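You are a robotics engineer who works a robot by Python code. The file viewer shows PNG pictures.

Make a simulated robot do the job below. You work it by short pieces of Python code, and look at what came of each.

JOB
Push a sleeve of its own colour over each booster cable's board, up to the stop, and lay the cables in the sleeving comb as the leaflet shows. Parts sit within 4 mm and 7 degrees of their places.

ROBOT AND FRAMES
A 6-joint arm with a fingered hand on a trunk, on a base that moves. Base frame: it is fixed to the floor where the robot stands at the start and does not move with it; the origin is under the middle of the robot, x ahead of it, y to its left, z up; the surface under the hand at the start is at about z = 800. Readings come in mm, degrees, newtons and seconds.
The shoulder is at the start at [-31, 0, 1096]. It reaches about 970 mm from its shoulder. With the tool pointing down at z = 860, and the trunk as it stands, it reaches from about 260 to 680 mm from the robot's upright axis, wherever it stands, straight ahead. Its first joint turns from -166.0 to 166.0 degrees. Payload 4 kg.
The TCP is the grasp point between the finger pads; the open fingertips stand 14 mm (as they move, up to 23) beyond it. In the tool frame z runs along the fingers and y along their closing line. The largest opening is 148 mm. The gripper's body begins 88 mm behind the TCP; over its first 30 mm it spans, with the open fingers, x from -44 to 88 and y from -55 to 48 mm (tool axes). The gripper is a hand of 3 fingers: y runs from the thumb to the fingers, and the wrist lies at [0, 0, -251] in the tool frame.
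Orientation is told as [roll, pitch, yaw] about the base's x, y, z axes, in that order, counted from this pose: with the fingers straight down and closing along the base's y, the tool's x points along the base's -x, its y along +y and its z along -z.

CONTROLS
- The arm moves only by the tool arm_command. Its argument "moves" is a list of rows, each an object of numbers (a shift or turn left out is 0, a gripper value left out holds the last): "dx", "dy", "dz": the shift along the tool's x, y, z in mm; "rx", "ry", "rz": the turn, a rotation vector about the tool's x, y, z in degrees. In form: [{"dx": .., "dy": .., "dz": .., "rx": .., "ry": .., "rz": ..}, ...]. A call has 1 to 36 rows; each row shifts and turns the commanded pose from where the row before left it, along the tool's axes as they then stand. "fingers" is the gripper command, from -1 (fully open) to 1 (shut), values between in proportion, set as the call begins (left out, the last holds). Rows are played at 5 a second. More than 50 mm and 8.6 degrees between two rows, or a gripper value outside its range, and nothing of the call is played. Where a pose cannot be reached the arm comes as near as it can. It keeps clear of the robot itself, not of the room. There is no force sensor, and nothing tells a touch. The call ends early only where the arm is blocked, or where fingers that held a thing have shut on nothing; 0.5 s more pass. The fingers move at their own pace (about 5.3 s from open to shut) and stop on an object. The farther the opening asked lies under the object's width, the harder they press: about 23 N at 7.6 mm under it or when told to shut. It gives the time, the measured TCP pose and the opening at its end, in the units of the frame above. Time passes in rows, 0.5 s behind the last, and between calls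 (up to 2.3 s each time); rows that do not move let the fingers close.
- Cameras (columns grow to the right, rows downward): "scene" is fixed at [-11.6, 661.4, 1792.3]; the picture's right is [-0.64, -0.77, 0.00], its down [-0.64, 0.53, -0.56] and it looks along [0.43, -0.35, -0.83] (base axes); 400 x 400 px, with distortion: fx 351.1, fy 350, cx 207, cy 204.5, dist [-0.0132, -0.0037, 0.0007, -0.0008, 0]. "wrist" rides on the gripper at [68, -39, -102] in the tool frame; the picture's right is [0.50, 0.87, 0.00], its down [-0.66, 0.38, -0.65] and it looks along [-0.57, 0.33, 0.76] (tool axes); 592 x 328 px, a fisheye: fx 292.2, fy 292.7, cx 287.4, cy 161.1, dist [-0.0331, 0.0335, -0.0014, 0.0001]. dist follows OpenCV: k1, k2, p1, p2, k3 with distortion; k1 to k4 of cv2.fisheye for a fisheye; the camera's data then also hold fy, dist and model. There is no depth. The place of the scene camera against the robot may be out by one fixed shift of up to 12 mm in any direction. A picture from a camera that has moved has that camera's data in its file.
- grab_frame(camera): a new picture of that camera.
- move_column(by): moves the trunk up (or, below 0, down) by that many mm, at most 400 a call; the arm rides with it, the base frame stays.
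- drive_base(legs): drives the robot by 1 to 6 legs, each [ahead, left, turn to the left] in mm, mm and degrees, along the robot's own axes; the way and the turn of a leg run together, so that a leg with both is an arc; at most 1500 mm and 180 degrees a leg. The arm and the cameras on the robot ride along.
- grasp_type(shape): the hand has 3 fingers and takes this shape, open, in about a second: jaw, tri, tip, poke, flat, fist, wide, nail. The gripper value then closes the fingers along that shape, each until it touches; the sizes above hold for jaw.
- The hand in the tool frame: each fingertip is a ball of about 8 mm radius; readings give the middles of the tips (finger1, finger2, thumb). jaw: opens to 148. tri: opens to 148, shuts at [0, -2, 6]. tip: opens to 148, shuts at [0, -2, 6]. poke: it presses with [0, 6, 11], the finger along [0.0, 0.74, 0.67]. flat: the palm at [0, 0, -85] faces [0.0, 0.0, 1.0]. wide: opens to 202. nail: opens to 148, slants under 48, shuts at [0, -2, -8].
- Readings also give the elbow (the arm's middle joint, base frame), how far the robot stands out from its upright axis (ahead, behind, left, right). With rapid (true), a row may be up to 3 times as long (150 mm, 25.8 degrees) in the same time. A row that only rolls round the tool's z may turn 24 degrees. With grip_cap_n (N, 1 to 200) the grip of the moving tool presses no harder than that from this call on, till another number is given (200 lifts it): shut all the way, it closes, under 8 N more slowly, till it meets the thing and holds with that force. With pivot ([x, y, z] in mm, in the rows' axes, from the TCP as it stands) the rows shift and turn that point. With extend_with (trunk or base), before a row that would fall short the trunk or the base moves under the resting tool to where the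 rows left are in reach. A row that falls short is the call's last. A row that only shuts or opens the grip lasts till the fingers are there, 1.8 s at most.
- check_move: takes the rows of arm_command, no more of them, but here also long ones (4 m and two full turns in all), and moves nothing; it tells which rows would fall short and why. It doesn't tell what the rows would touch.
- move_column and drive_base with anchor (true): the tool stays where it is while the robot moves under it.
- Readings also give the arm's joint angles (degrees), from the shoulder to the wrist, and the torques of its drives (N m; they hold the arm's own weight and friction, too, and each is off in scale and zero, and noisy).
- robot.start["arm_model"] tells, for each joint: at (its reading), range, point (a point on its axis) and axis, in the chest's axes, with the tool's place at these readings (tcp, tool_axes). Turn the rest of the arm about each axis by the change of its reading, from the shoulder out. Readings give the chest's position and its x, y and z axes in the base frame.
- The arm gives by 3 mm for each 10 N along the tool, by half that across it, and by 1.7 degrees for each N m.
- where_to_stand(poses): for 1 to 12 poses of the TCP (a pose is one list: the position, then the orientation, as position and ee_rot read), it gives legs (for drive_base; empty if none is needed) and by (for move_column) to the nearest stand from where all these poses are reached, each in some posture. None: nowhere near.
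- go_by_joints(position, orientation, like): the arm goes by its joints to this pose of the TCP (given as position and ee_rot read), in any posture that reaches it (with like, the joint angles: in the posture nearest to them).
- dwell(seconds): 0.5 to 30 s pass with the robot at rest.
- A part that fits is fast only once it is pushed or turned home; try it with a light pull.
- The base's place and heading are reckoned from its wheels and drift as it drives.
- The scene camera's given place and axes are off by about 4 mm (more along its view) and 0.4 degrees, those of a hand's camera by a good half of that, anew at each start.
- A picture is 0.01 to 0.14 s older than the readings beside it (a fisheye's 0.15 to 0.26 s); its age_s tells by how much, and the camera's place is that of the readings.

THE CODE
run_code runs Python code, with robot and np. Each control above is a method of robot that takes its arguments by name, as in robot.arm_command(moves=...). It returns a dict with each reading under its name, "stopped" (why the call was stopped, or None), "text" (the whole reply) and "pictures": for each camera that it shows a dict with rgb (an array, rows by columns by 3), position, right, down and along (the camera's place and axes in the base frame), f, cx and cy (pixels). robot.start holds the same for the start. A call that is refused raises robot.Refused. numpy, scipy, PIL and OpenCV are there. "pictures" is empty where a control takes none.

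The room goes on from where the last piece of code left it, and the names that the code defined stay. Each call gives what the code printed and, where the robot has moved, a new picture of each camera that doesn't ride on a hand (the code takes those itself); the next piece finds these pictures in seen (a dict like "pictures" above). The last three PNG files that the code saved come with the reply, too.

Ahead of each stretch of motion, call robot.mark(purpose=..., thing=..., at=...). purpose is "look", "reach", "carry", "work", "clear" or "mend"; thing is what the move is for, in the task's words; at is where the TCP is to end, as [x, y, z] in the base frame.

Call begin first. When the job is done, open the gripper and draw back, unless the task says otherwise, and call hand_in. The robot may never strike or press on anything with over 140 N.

Request:
begin()

```text
The code runs in /workdir/runs/start0.
t: 0.0
position: [329.3, 107.3, 1117.9]
ee_rot: [0.0, 0.0, 0.1]
gripper_width: 148.1
shape: jaw
fingertips: [[71.2, 41.3, 5.7], [-71.5, 41.4, 6.6], [0.5, -82.2, 6.1]]
joint angles: [-18.8, -7.8, 0.0, 112.4, -3.1, 66.9, -70.1]
joint torques: [-0.45, -5.84, 0.53, -8.74, 0.16, -0.04, -0.12]
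elbow: [15.1, -1.8, 1469.0]
trunk travel left (down, up): [-248.0, 69.0]
robot x, y, heading: [-0.0, 0.6, 0.2]
stands out: [411.0, 294.0, 341.0, 260.0]
chest position: [-61.2, 2.1, 1100.8]
chest axes: [[0.9878, 0.0, -0.1557], [0.0, 1.0, 0.0], [0.1557, 0.0, 0.9878]]
at 0 s; pictures: scene
```

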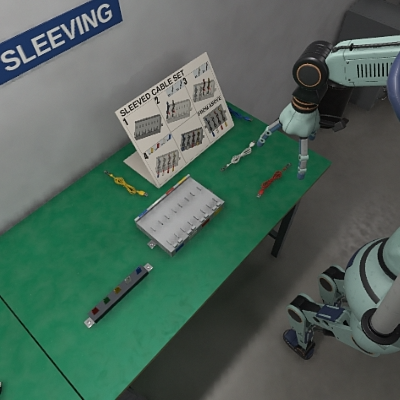

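```python
from PIL import Image
import cv2, json
print({k:v for k,v in robot.start.items() if k not in('pictures','text')})
s=robot.grab_frame(camera='scene'); w=robot.grab_frame(camera='wrist')
S0=s['pictures']['scene']; W0=w['pictures']['wrist']
print({k:v for k,v in S0.items() if k!='rgb'});print({k:v for k,v in W0.items() if k!='rgb'})
def save(p,name,scale=3,box=None):
    im=Image.fromarray(np.asarray(p['rgb'] if isinstance(p,dict) else p).astype(np.uint8))
    if box: im=im.crop(box)
    im=im.resize((int(im.width*scale),int(im.height*scale)),Image.BICUBIC); im.save(name)
save(S0,'s.png',3); save(W0,'w.png',2.5); save(S0,'l.png',8,(105,45,245,195))
```

```text
{'stopped': None, 't': 0.0, 'position': [329.3, 107.3, 1117.9], 'ee_rot': [0.0, 0.0, 0.1], 'gripper_width': 148.1, 'shape': 'jaw', 'fingertips': [[71.2, 41.3, 5.7], [-71.5, 41.4, 6.6], [0.5, -82.2, 6.1]], 'joint angles': [-18.8, -7.8, 0.0, 112.4, -3.1, 66.9, -70.1], 'joint torques': [-0.45, -5.84, 0.53, -8.74, 0.16, -0.04, -0.12], 'elbow': [15.1, -1.8, 1469.0], 'trunk travel left (down, up)': [-248.0, 69.0], 'robot x, y, heading': [-0.0, 0.6, 0.2], 'stands out': [411.0, 294.0, 341.0, 260.0], 'chest position': [-61.2, 2.1, 1100.8], 'chest axes': [[0.9878, 0.0, -0.1557], [0.0, 1.0, 0.0], [0.1557, 0.0, 0.9878]], 'arm_model': {'at': [-18.84, -7.82, 0.0, 112.43, -3.13, 66.94, -70.15], 'range': [[-164.0, 164.0], [-84.0, 118.0], [0.0, 0.0], [2.0, 147.0], [-164.0, 164.0], [-115.0, 115.0], [-172.0, 172.0]], 'point': [[30.0, 0.0, -167.5], [30.0, 0.0, 0.0], [15.5, -4.9, 111.3], [17.4, -4.3, 376.1], [127.8, 33.4, 385.0], [343.0, 106.8, 325.7], [353.9, 106.8, 256.6]], 'axis': [[0.0, 0.0, -1.0], [-0.3229, 0.9464, 0.0], [0.0, 0.0, 0.0], [-0.3229, 0.9464, 0.0], [0.9159, 0.3124, -0.2522], [-0.3354, 0.9406, -0.0529], [0.1557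, -0.0001, -0.9878]], 'slides': [False, False, False, False, False, False, False], 'tcp': [382.0, 106.8, 78.1], 'tool_axes': [[-0.9878, 0.0, -0.1557], [0.0, 1.0, 0.0], [0.1557, -0.0001, -0.9878]]}}
{'position': array([ -11.6,  661.4, 1792.3]), 'right': array([-0.6356, -0.772 ,  0.    ]), 'down': array([-0.6412,  0.5279, -0.5569]), 'along': array([ 0.4299, -0.3539, -0.8306]), 'f': 351.1, 'cx': 207.0, 'cy': 204.5, 'fy': 350.0, 'dist': array([-0.0132, -0.0037,  0.0007, -0.0008,  0.    ]), 'model': 'radial', 'age_s': 0.039}
{'position': array([ 260.2,   67.4, 1220.5]), 'right': array([-4.991e-01,  8.665e-01,  4.000e-04]), 'down': array([0.6564, 0.3779, 0.653 ]), 'along': array([ 0.5657,  0.3262, -0.7574]), 'f': 292.2, 'cx': 287.4, 'cy': 161.1, 'fy': 292.7, 'dist': array([-0.0331,  0.0335, -0.0014,  0.0001]), 'model': 'fisheye', 'age_s': 0.2}
at 0 s; pictures: s.png, w.png, l.png
```

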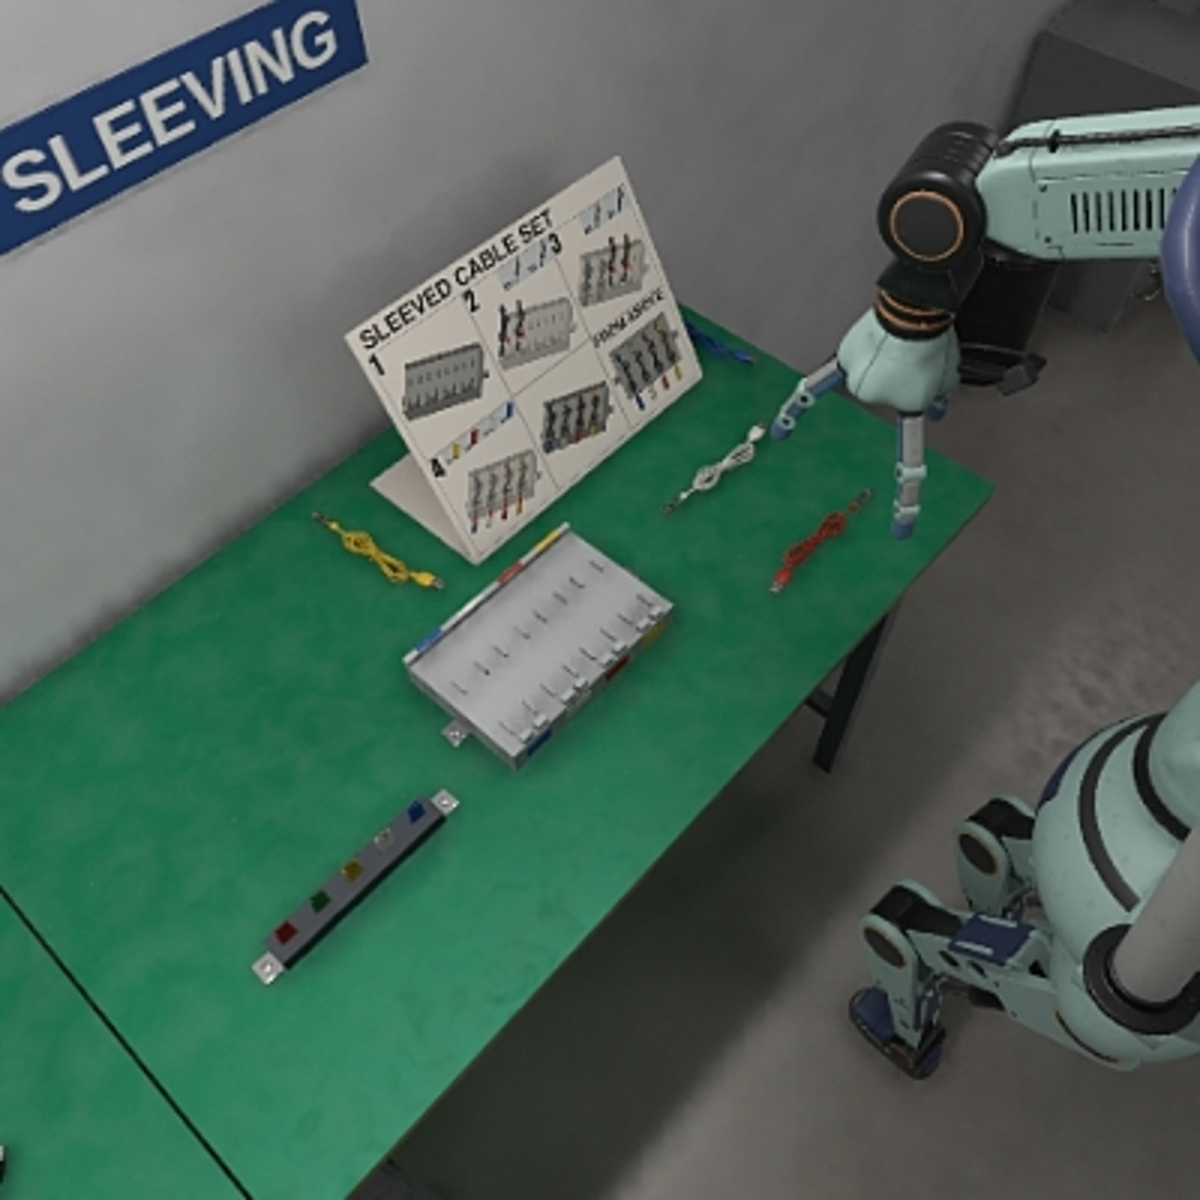

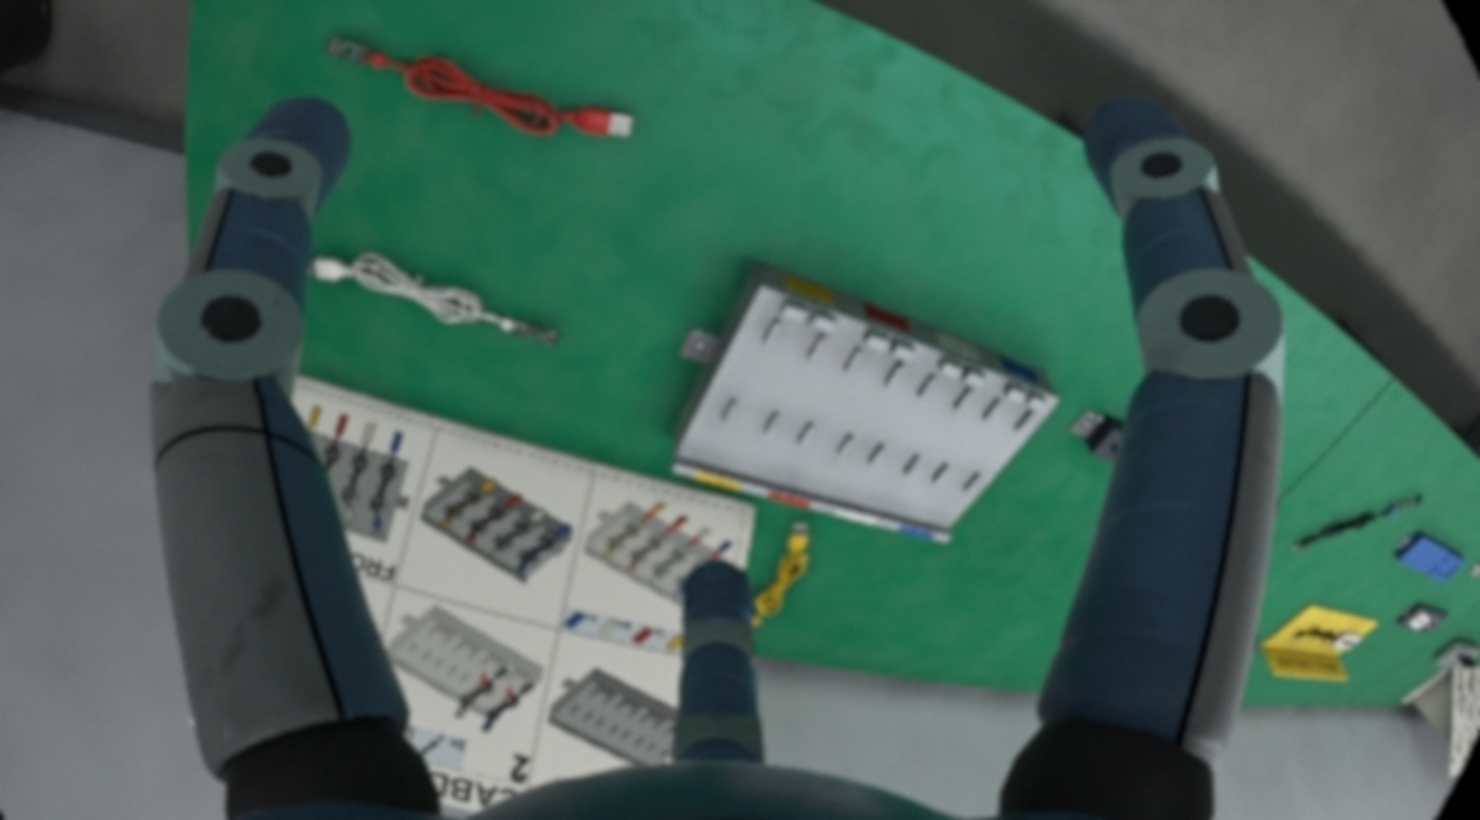

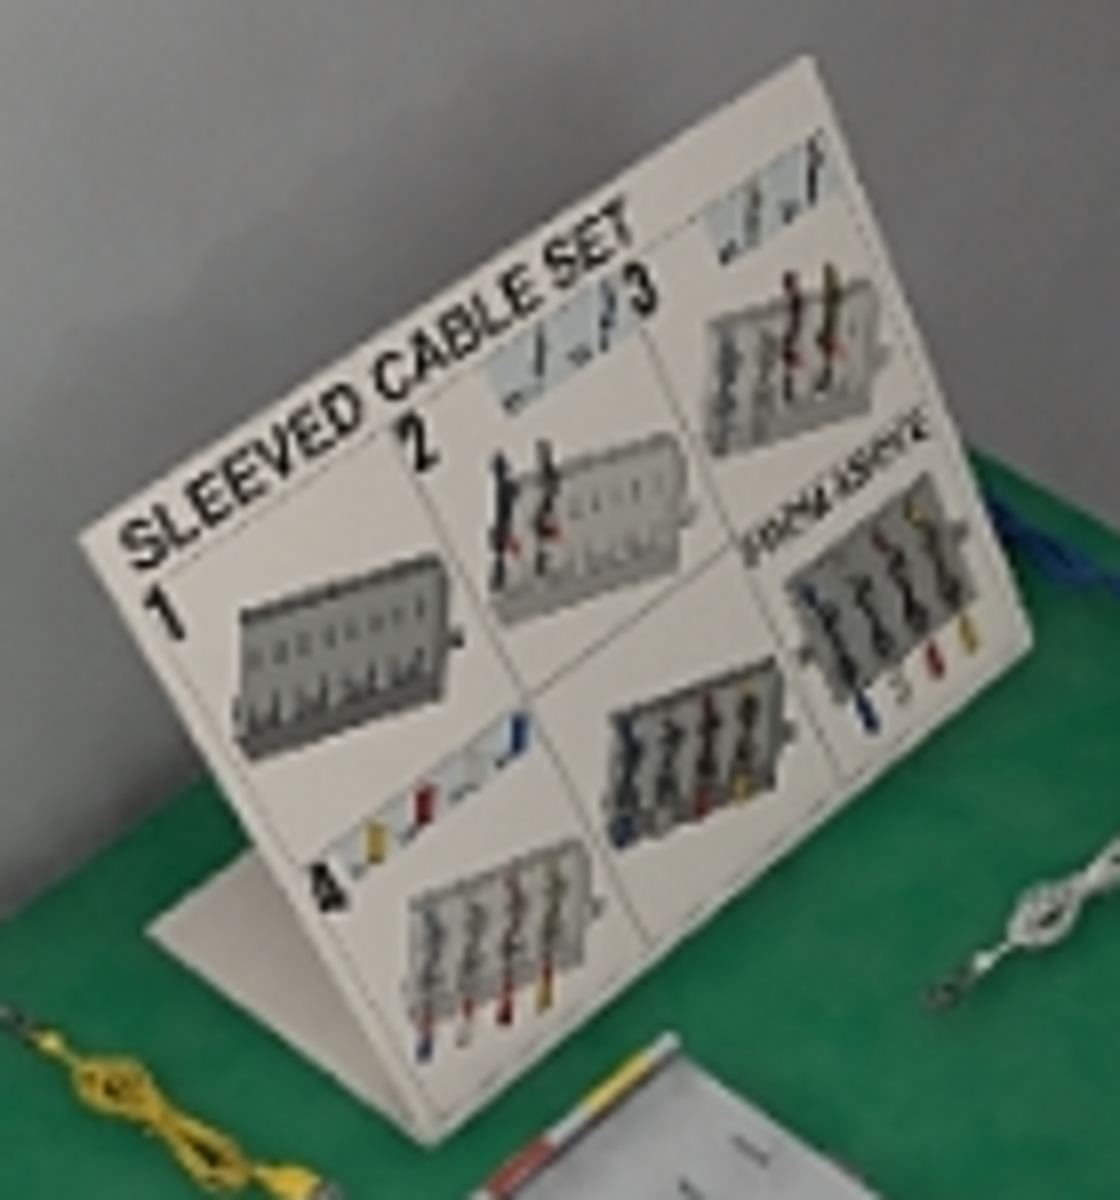

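```python
from scipy.spatial.transform import Rotation as Rot
def avg(cam,n=8):
    ims=[]
    for i in range(n):
        p=robot.grab_frame(camera=cam)['pictures'][cam]; ims.append(p['rgb'].astype(np.float32))
    p=dict(p); p['rgb']=np.mean(ims,0); return p
def K(p): return np.array([[p['f'],0,p['cx']],[0,p['fy'],p['cy']],[0,0,1.]])
def Rc(p): return np.array([p['right'],p['down'],p['along']],float)
def proj(p,X):
    X=np.asarray(X,float); sh=X.shape[:-1]; Xc=(X.reshape(-1,3)-p['position'])@Rc(p).T
    d=np.asarray(p['dist'],float)
    if p['model']=='fisheye':
        r=np.hypot(Xc[:,0],Xc[:,1]); th=np.arctan2(r,Xc[:,2])
        td=th*(1+d[0]*th**2+d[1]*th**4+d[2]*th**6+d[3]*th**8)
        s=td/np.maximum(r,1e-9); uv=np.stack([p['f']*Xc[:,0]*s+p['cx'],p['fy']*Xc[:,1]*s+p['cy']],1)
    else:
        x=Xc[:,0]/Xc[:,2]; y=Xc[:,1]/Xc[:,2]; r2=x*x+y*y; k=1+d[0]*r2+d[1]*r2**2+d[4]*r2**3
        xd=x*k+2*d[2]*x*y+d[3]*(r2+2*x*x); yd=y*k+d[2]*(r2+2*y*y)+2*d[3]*x*y
        uv=np.stack([p['f']*xd+p['cx'],p['fy']*yd+p['cy']],1)
    return uv.reshape(sh+(2,))
def ray(p,uv):
    a=np.array(uv,float).reshape(1,1,2)
    if p['model']=='fisheye': n=cv2.fisheye.undistortPoints(a,K(p),np.asarray(p['dist'],float))
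    else: n=cv2.undistortPoints(a,K(p),np.asarray(p['dist'],float))
    v=np.array([*n.ravel(),1])@Rc(p); return v/np.linalg.norm(v)
def onz(p,uv,z):
    v=ray(p,uv); o=np.asarray(p['position']); return o+v*(z-o[2])/v[2]
def tri(obs):
    A=np.zeros((3,3));b=np.zeros(3)
    for p,uv in obs:
        v=ray(p,uv);M=np.eye(3)-np.outer(v,v);A+=M;b+=M@p['position']
    X=np.linalg.solve(A,b)
    return X,[np.round(proj(p,X)-uv,1) for p,uv in obs]
def ortho(p,x0,x1,y0,y1,z,s=2,name=None,grid=50,gain=1):
    # up = +x, left = +y
    xs=x1-np.arange(int((x1-x0)*s))/s; ys=y1-np.arange(int((y1-y0)*s))/s
    X=np.stack(np.broadcast_arrays(xs[:,None],ys[None,:],z),-1)
    uv=proj(p,X).astype(np.float32)
    im=np.clip(gain*cv2.remap(p['rgb'].astype(np.float32),uv[...,0],uv[...,1],cv2.INTER_CUBIC),0,255).astype(np.uint8)
    if grid:
        ov=im.copy()
        for x in range(int(np.ceil(x0/grid))*grid,int(x1)+1,grid):
            r=int(round((x1-x)*s)); cv2.line(ov,(0,r),(im.shape[1],r),(255,0,255),1); cv2.putText(im,str(x),(2,r-2),0,0.45,(255,255,0),1);cv2.putText(ov,str(x),(2,r-2),0,0.45,(255,255,0),1)
        for y in range(int(np.ceil(y0/grid))*grid,int(y1)+1,grid):
            c=int(round((y1-y)*s)); cv2.line(ov,(c,0),(c,im.shape[0]),(255,0,255),1); cv2.putText(im,str(y),(c+2,12),0,0.45,(255,255,0),1);cv2.putText(ov,str(y),(c+2,12),0,0.45,(255,255,0),1)
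        im=cv2.addWeighted(im,0.75,ov,0.25,0)
    if name: Image.fromarray(im).save(name)
    return im
S0=avg('scene',12); W0=avg('wrist',12)
print(robot.grab_frame(camera='scene').get('t'))
ortho(S0,200,900,-250,750,800,1.5,'so.png'); ortho(W0,200,900,-250,750,800,1.5,'wo.png')
save(S0,'l.png',9,(75,165,235,335))
```

```text
None
at 0 s; pictures: so.png, wo.png, l.png
```

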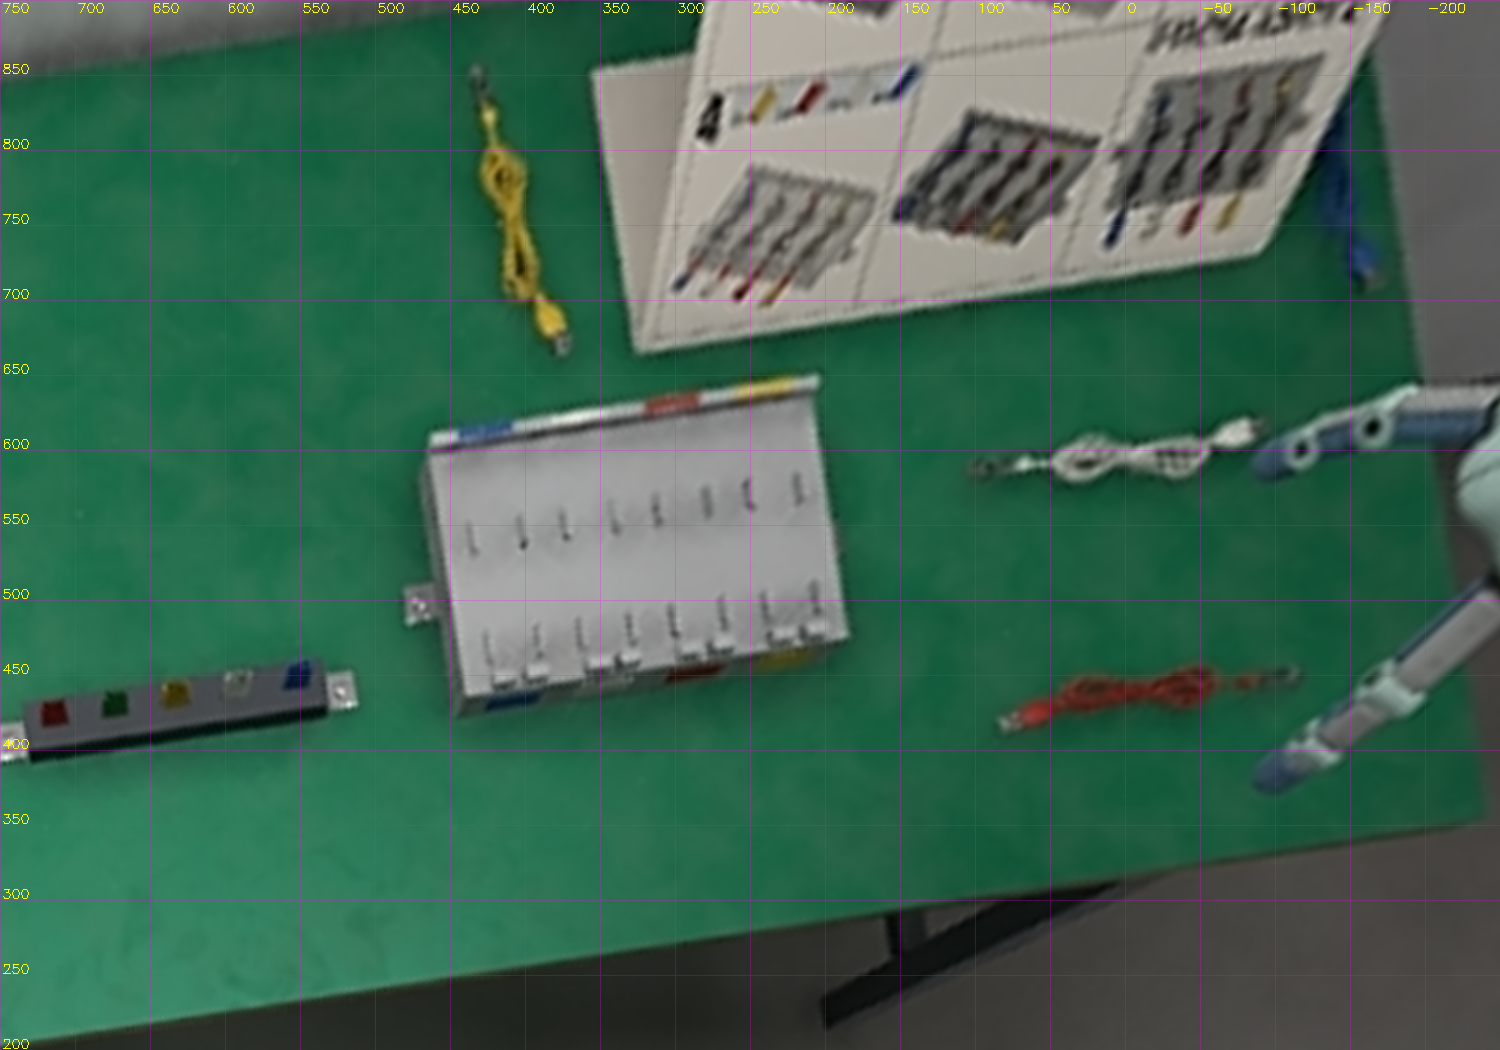

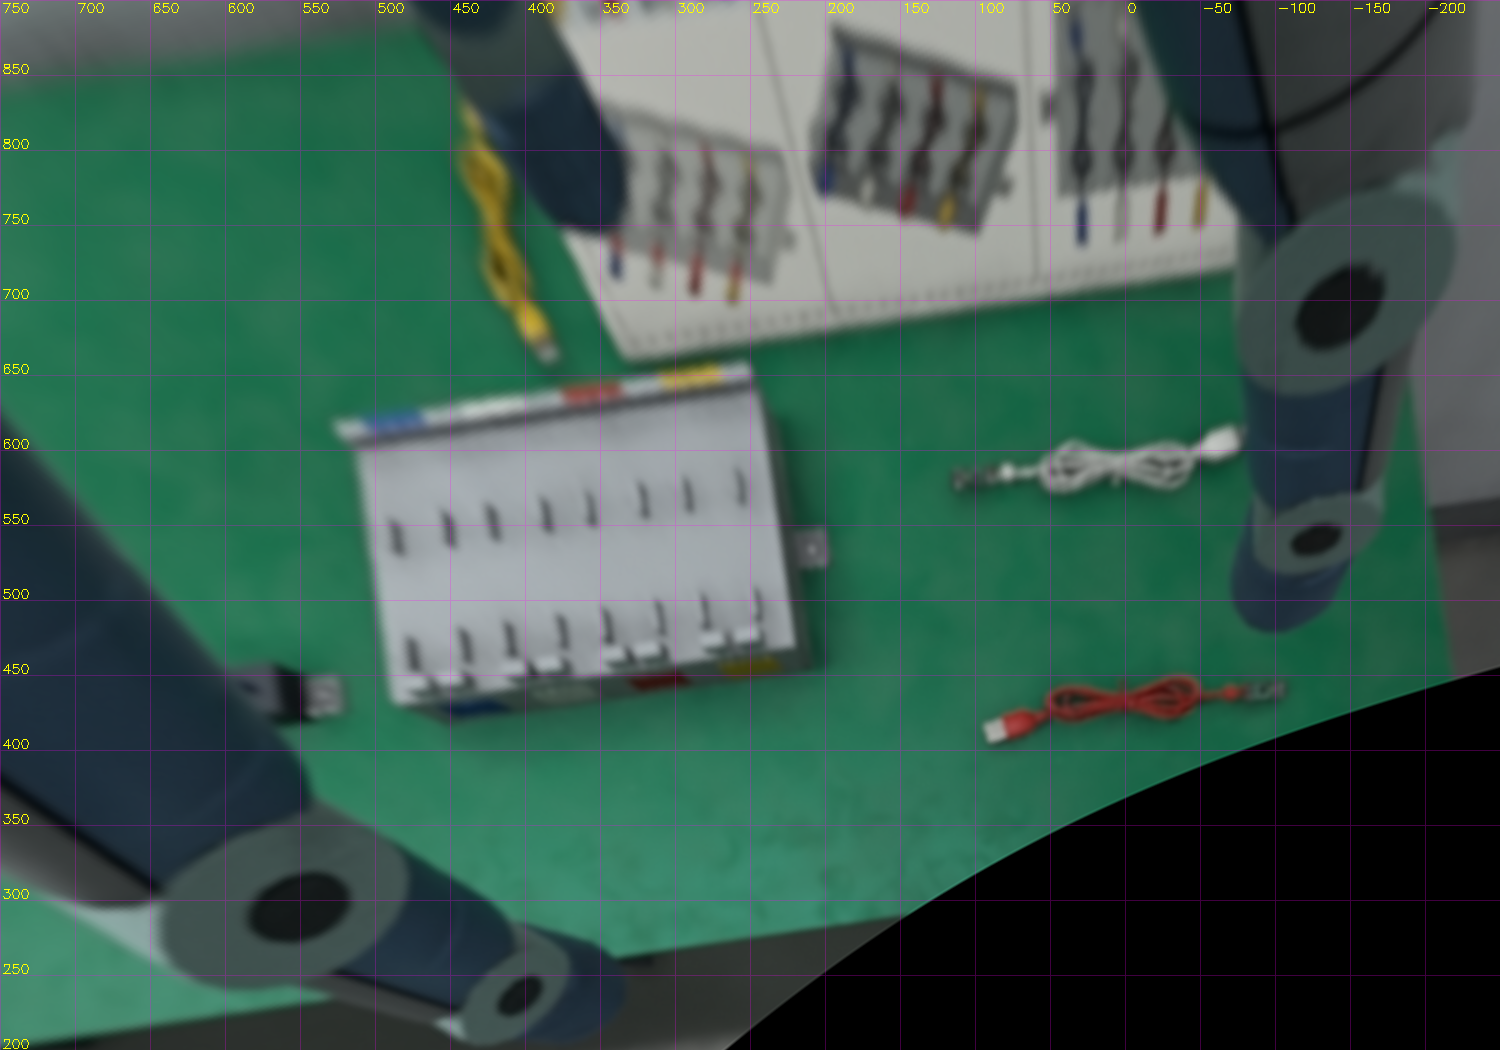

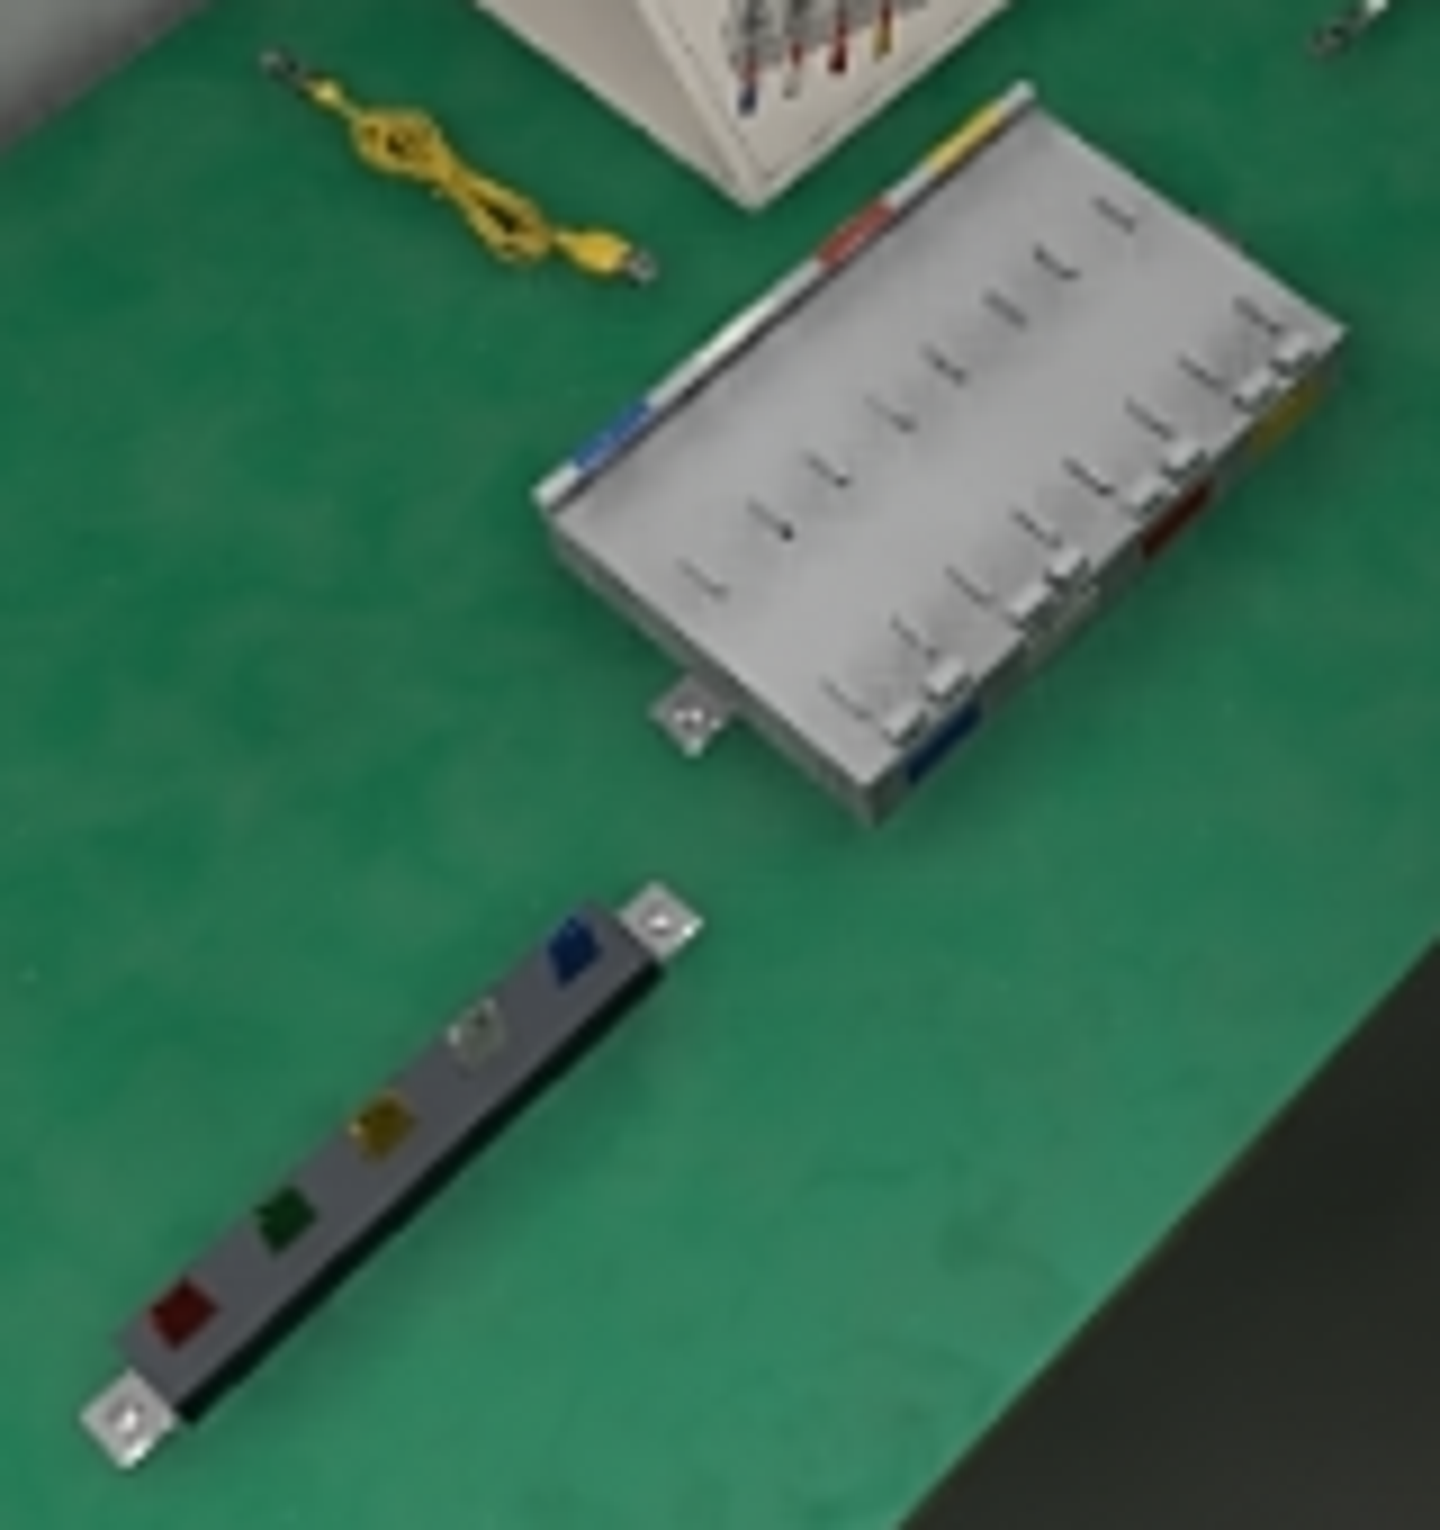

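```python
def zoom(p,box,s,name,gain=1,tick=10,pts=None):
    x0,y0,x1,y1=box
    xs=x0+np.arange(int((x1-x0)*s))/s; ys=y0+np.arange(int((y1-y0)*s))/s
    U,V=np.meshgrid(xs,ys)
    im=np.clip(gain*cv2.remap(p['rgb'].astype(np.float32),U.astype(np.float32),V.astype(np.float32),cv2.INTER_CUBIC),0,255).astype(np.uint8)
    for x in range(int(np.ceil(x0/tick))*tick,int(x1),tick):
        c=int((x-x0)*s); cv2.line(im,(c,0),(c,8),(255,255,0),1); cv2.putText(im,str(x),(c+2,18),0,0.4,(255,255,0),1)
    for y in range(int(np.ceil(y0/tick))*tick,int(y1),tick):
        c=int((y-y0)*s); cv2.line(im,(0,c),(8,c),(255,255,0),1); cv2.putText(im,str(y),(10,c+4),0,0.4,(255,255,0),1)
    if pts is not None:
        for u in proj(p,np.array(pts,float)).reshape(-1,2):
            cv2.drawMarker(im,(int(round((u[0]-x0)*s)),int(round((u[1]-y0)*s))),(255,0,255),0,9,1)
    if name: Image.fromarray(im).save(name)
    return im
def plane(p,O,U,V,w,h,s,name=None,gain=1):
    a=np.arange(int(w*s))/s;b=np.arange(int(h*s))/s
    X=np.asarray(O)+a[None,:,None]*np.asarray(U)+b[:,None,None]*np.asarray(V)
    uv=proj(p,X).astype(np.float32)
    im=np.clip(gain*cv2.remap(p['rgb'].astype(np.float32),uv[...,0],uv[...,1],cv2.INTER_CUBIC),0,255).astype(np.uint8)
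    if name: Image.fromarray(im).save(name)
    return im
f=lambda u,v:(105+u/8-.5,45+v/8-.5)
BL=onz(S0,f(430,1143),800);BR=onz(S0,f(1032,640),800);print(BL,BR)
U=(BR-BL)/np.linalg.norm(BR-BL)
v=ray(S0,f(78,538));o=S0['position'];TL=o+v*((BL-o)@U)/(v@U)
v=ray(S0,f(808,55));TR=o+v*((BR-o)@U)/(v@U);print(TL,TR)
V=(BL-TL);h=np.linalg.norm(V);V/=h
a=plane(S0,TL,U,V,np.linalg.norm(BR-BL),h,3.2);b=plane(W0,TL,U,V,np.linalg.norm(BR-BL),h,3.2)
Image.fromarray(a).save('a.png');Image.fromarray(b).save('b.png')
zoom(W0,(260,90,450,230),8,'c.png')
```

```text
[667.20253904 324.74340313 800.        ] [734.39769812 -90.9533138  800.        ]
[ 816.70257939  348.90928798 1056.34320824] [ 881.5256816   -67.1708593  1059.25666011]
at 0 s; pictures: a.png, b.png, c.png
```

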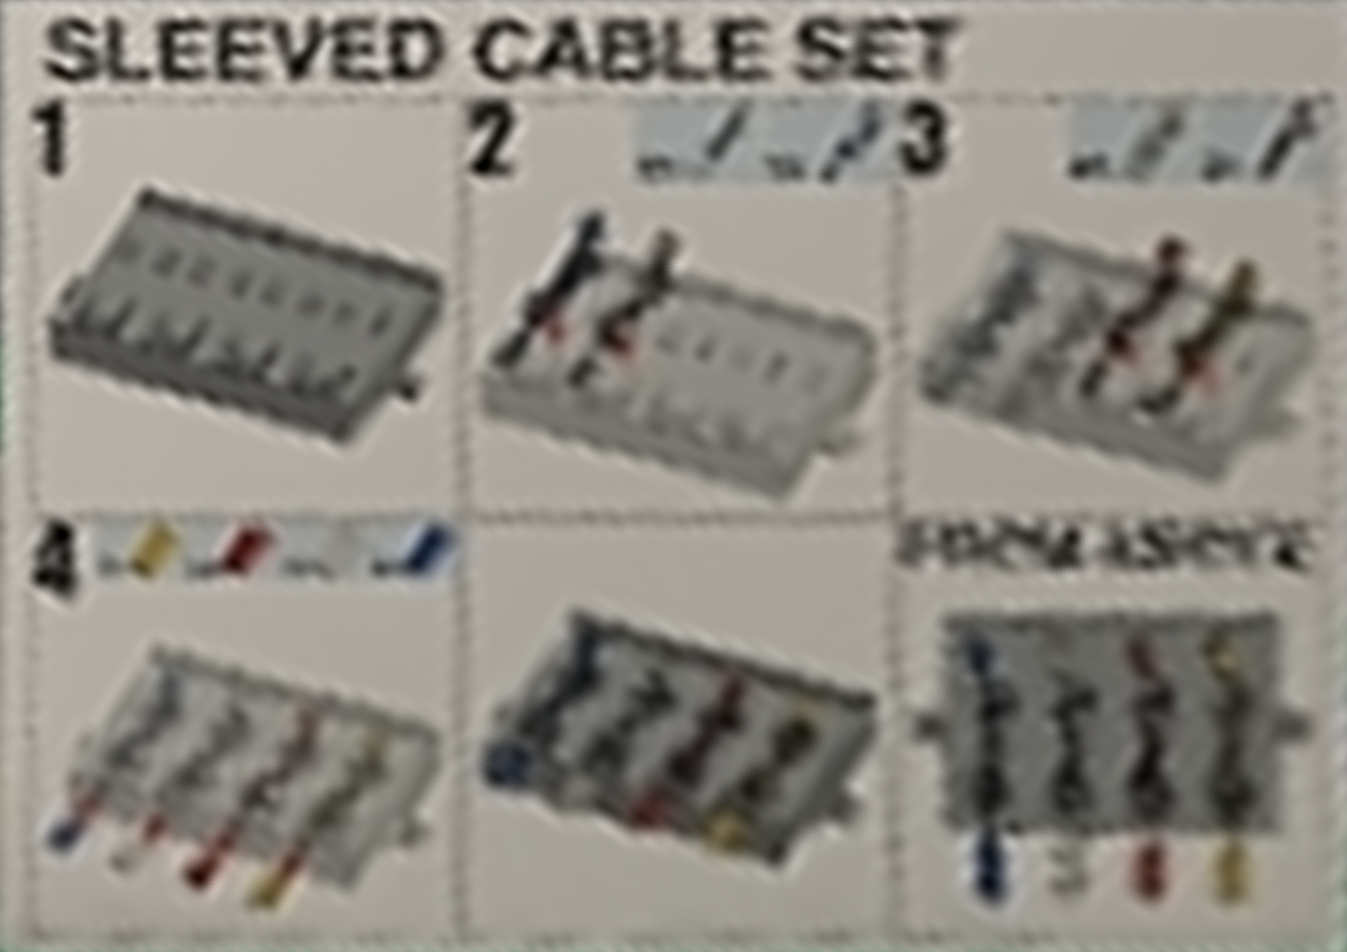

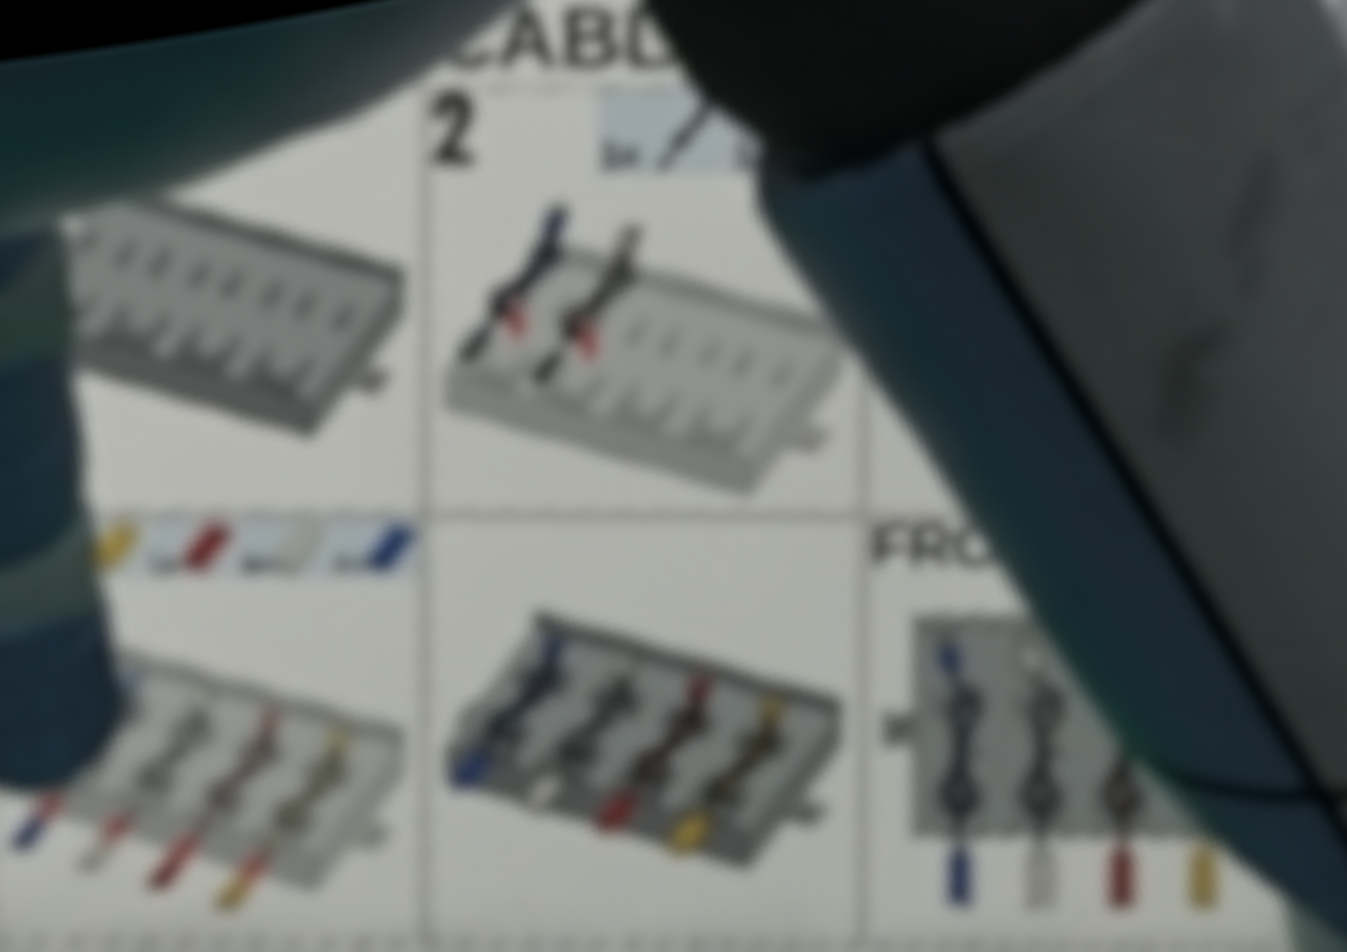

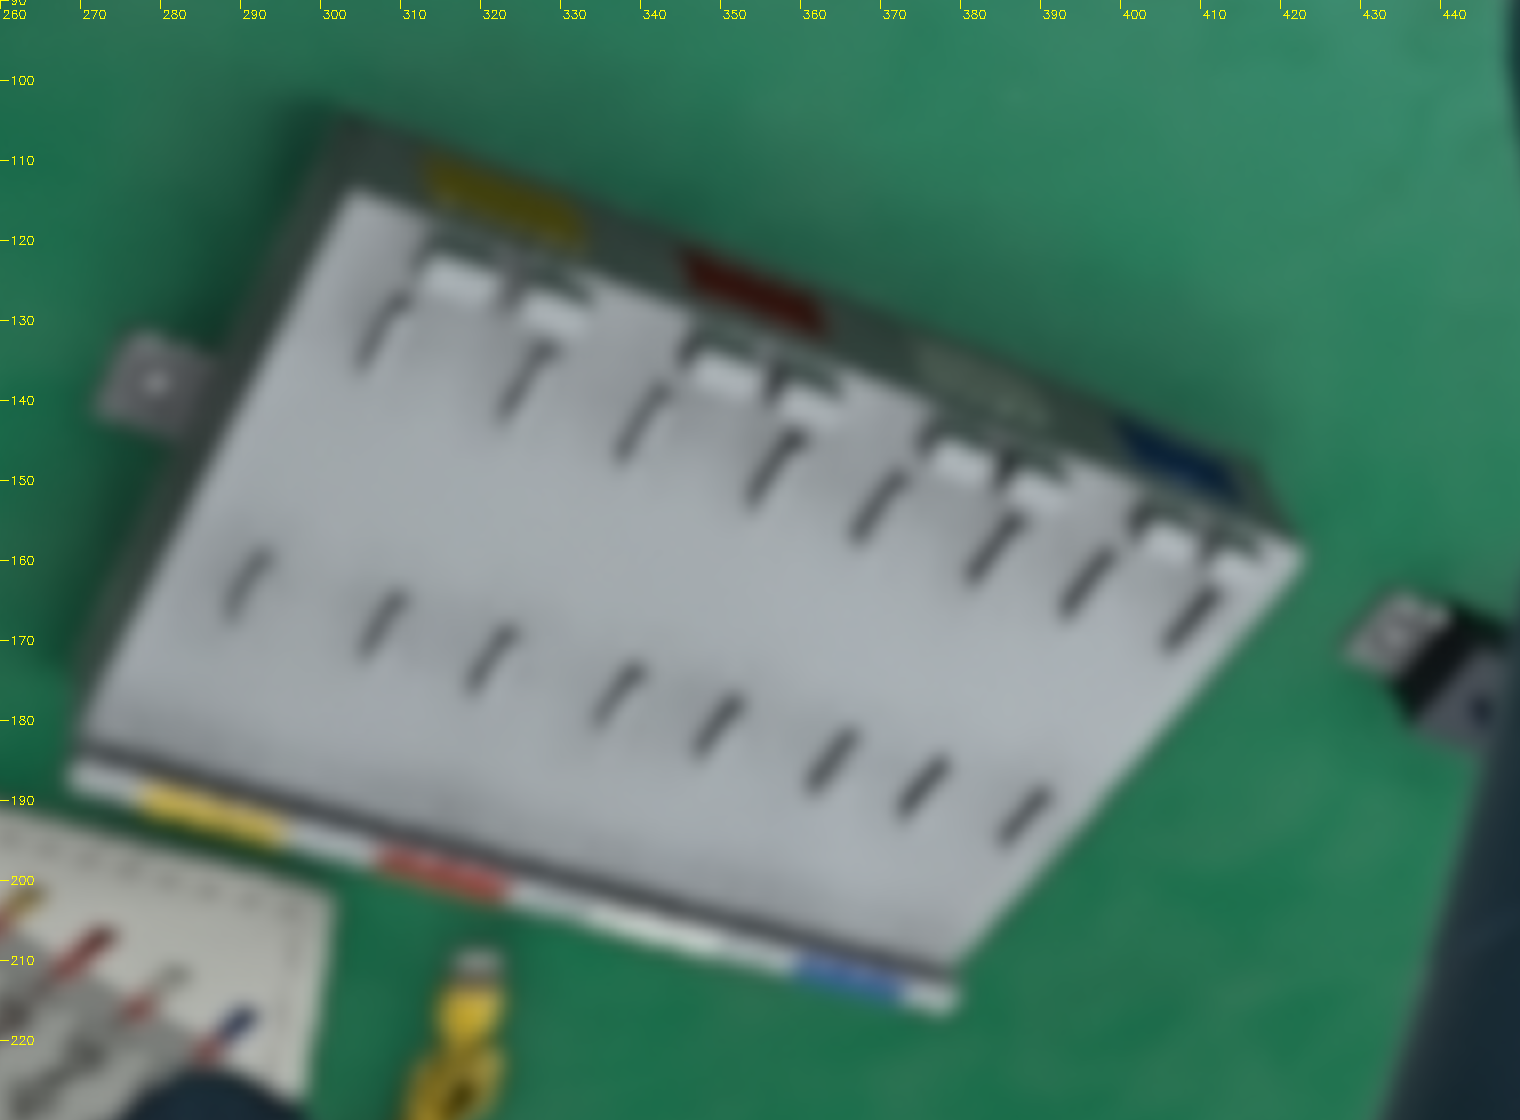

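```python
zoom(S0,(128,168,232,262),14,'a.png',tick=5)
zoom(W0,(115,5,265,150),9,'b.png')
zoom(S0,(215,92,300,205),12,'c.png',tick=5,gain=1.4)
```

```text
at 0 s; pictures: a.png, b.png, c.png
```

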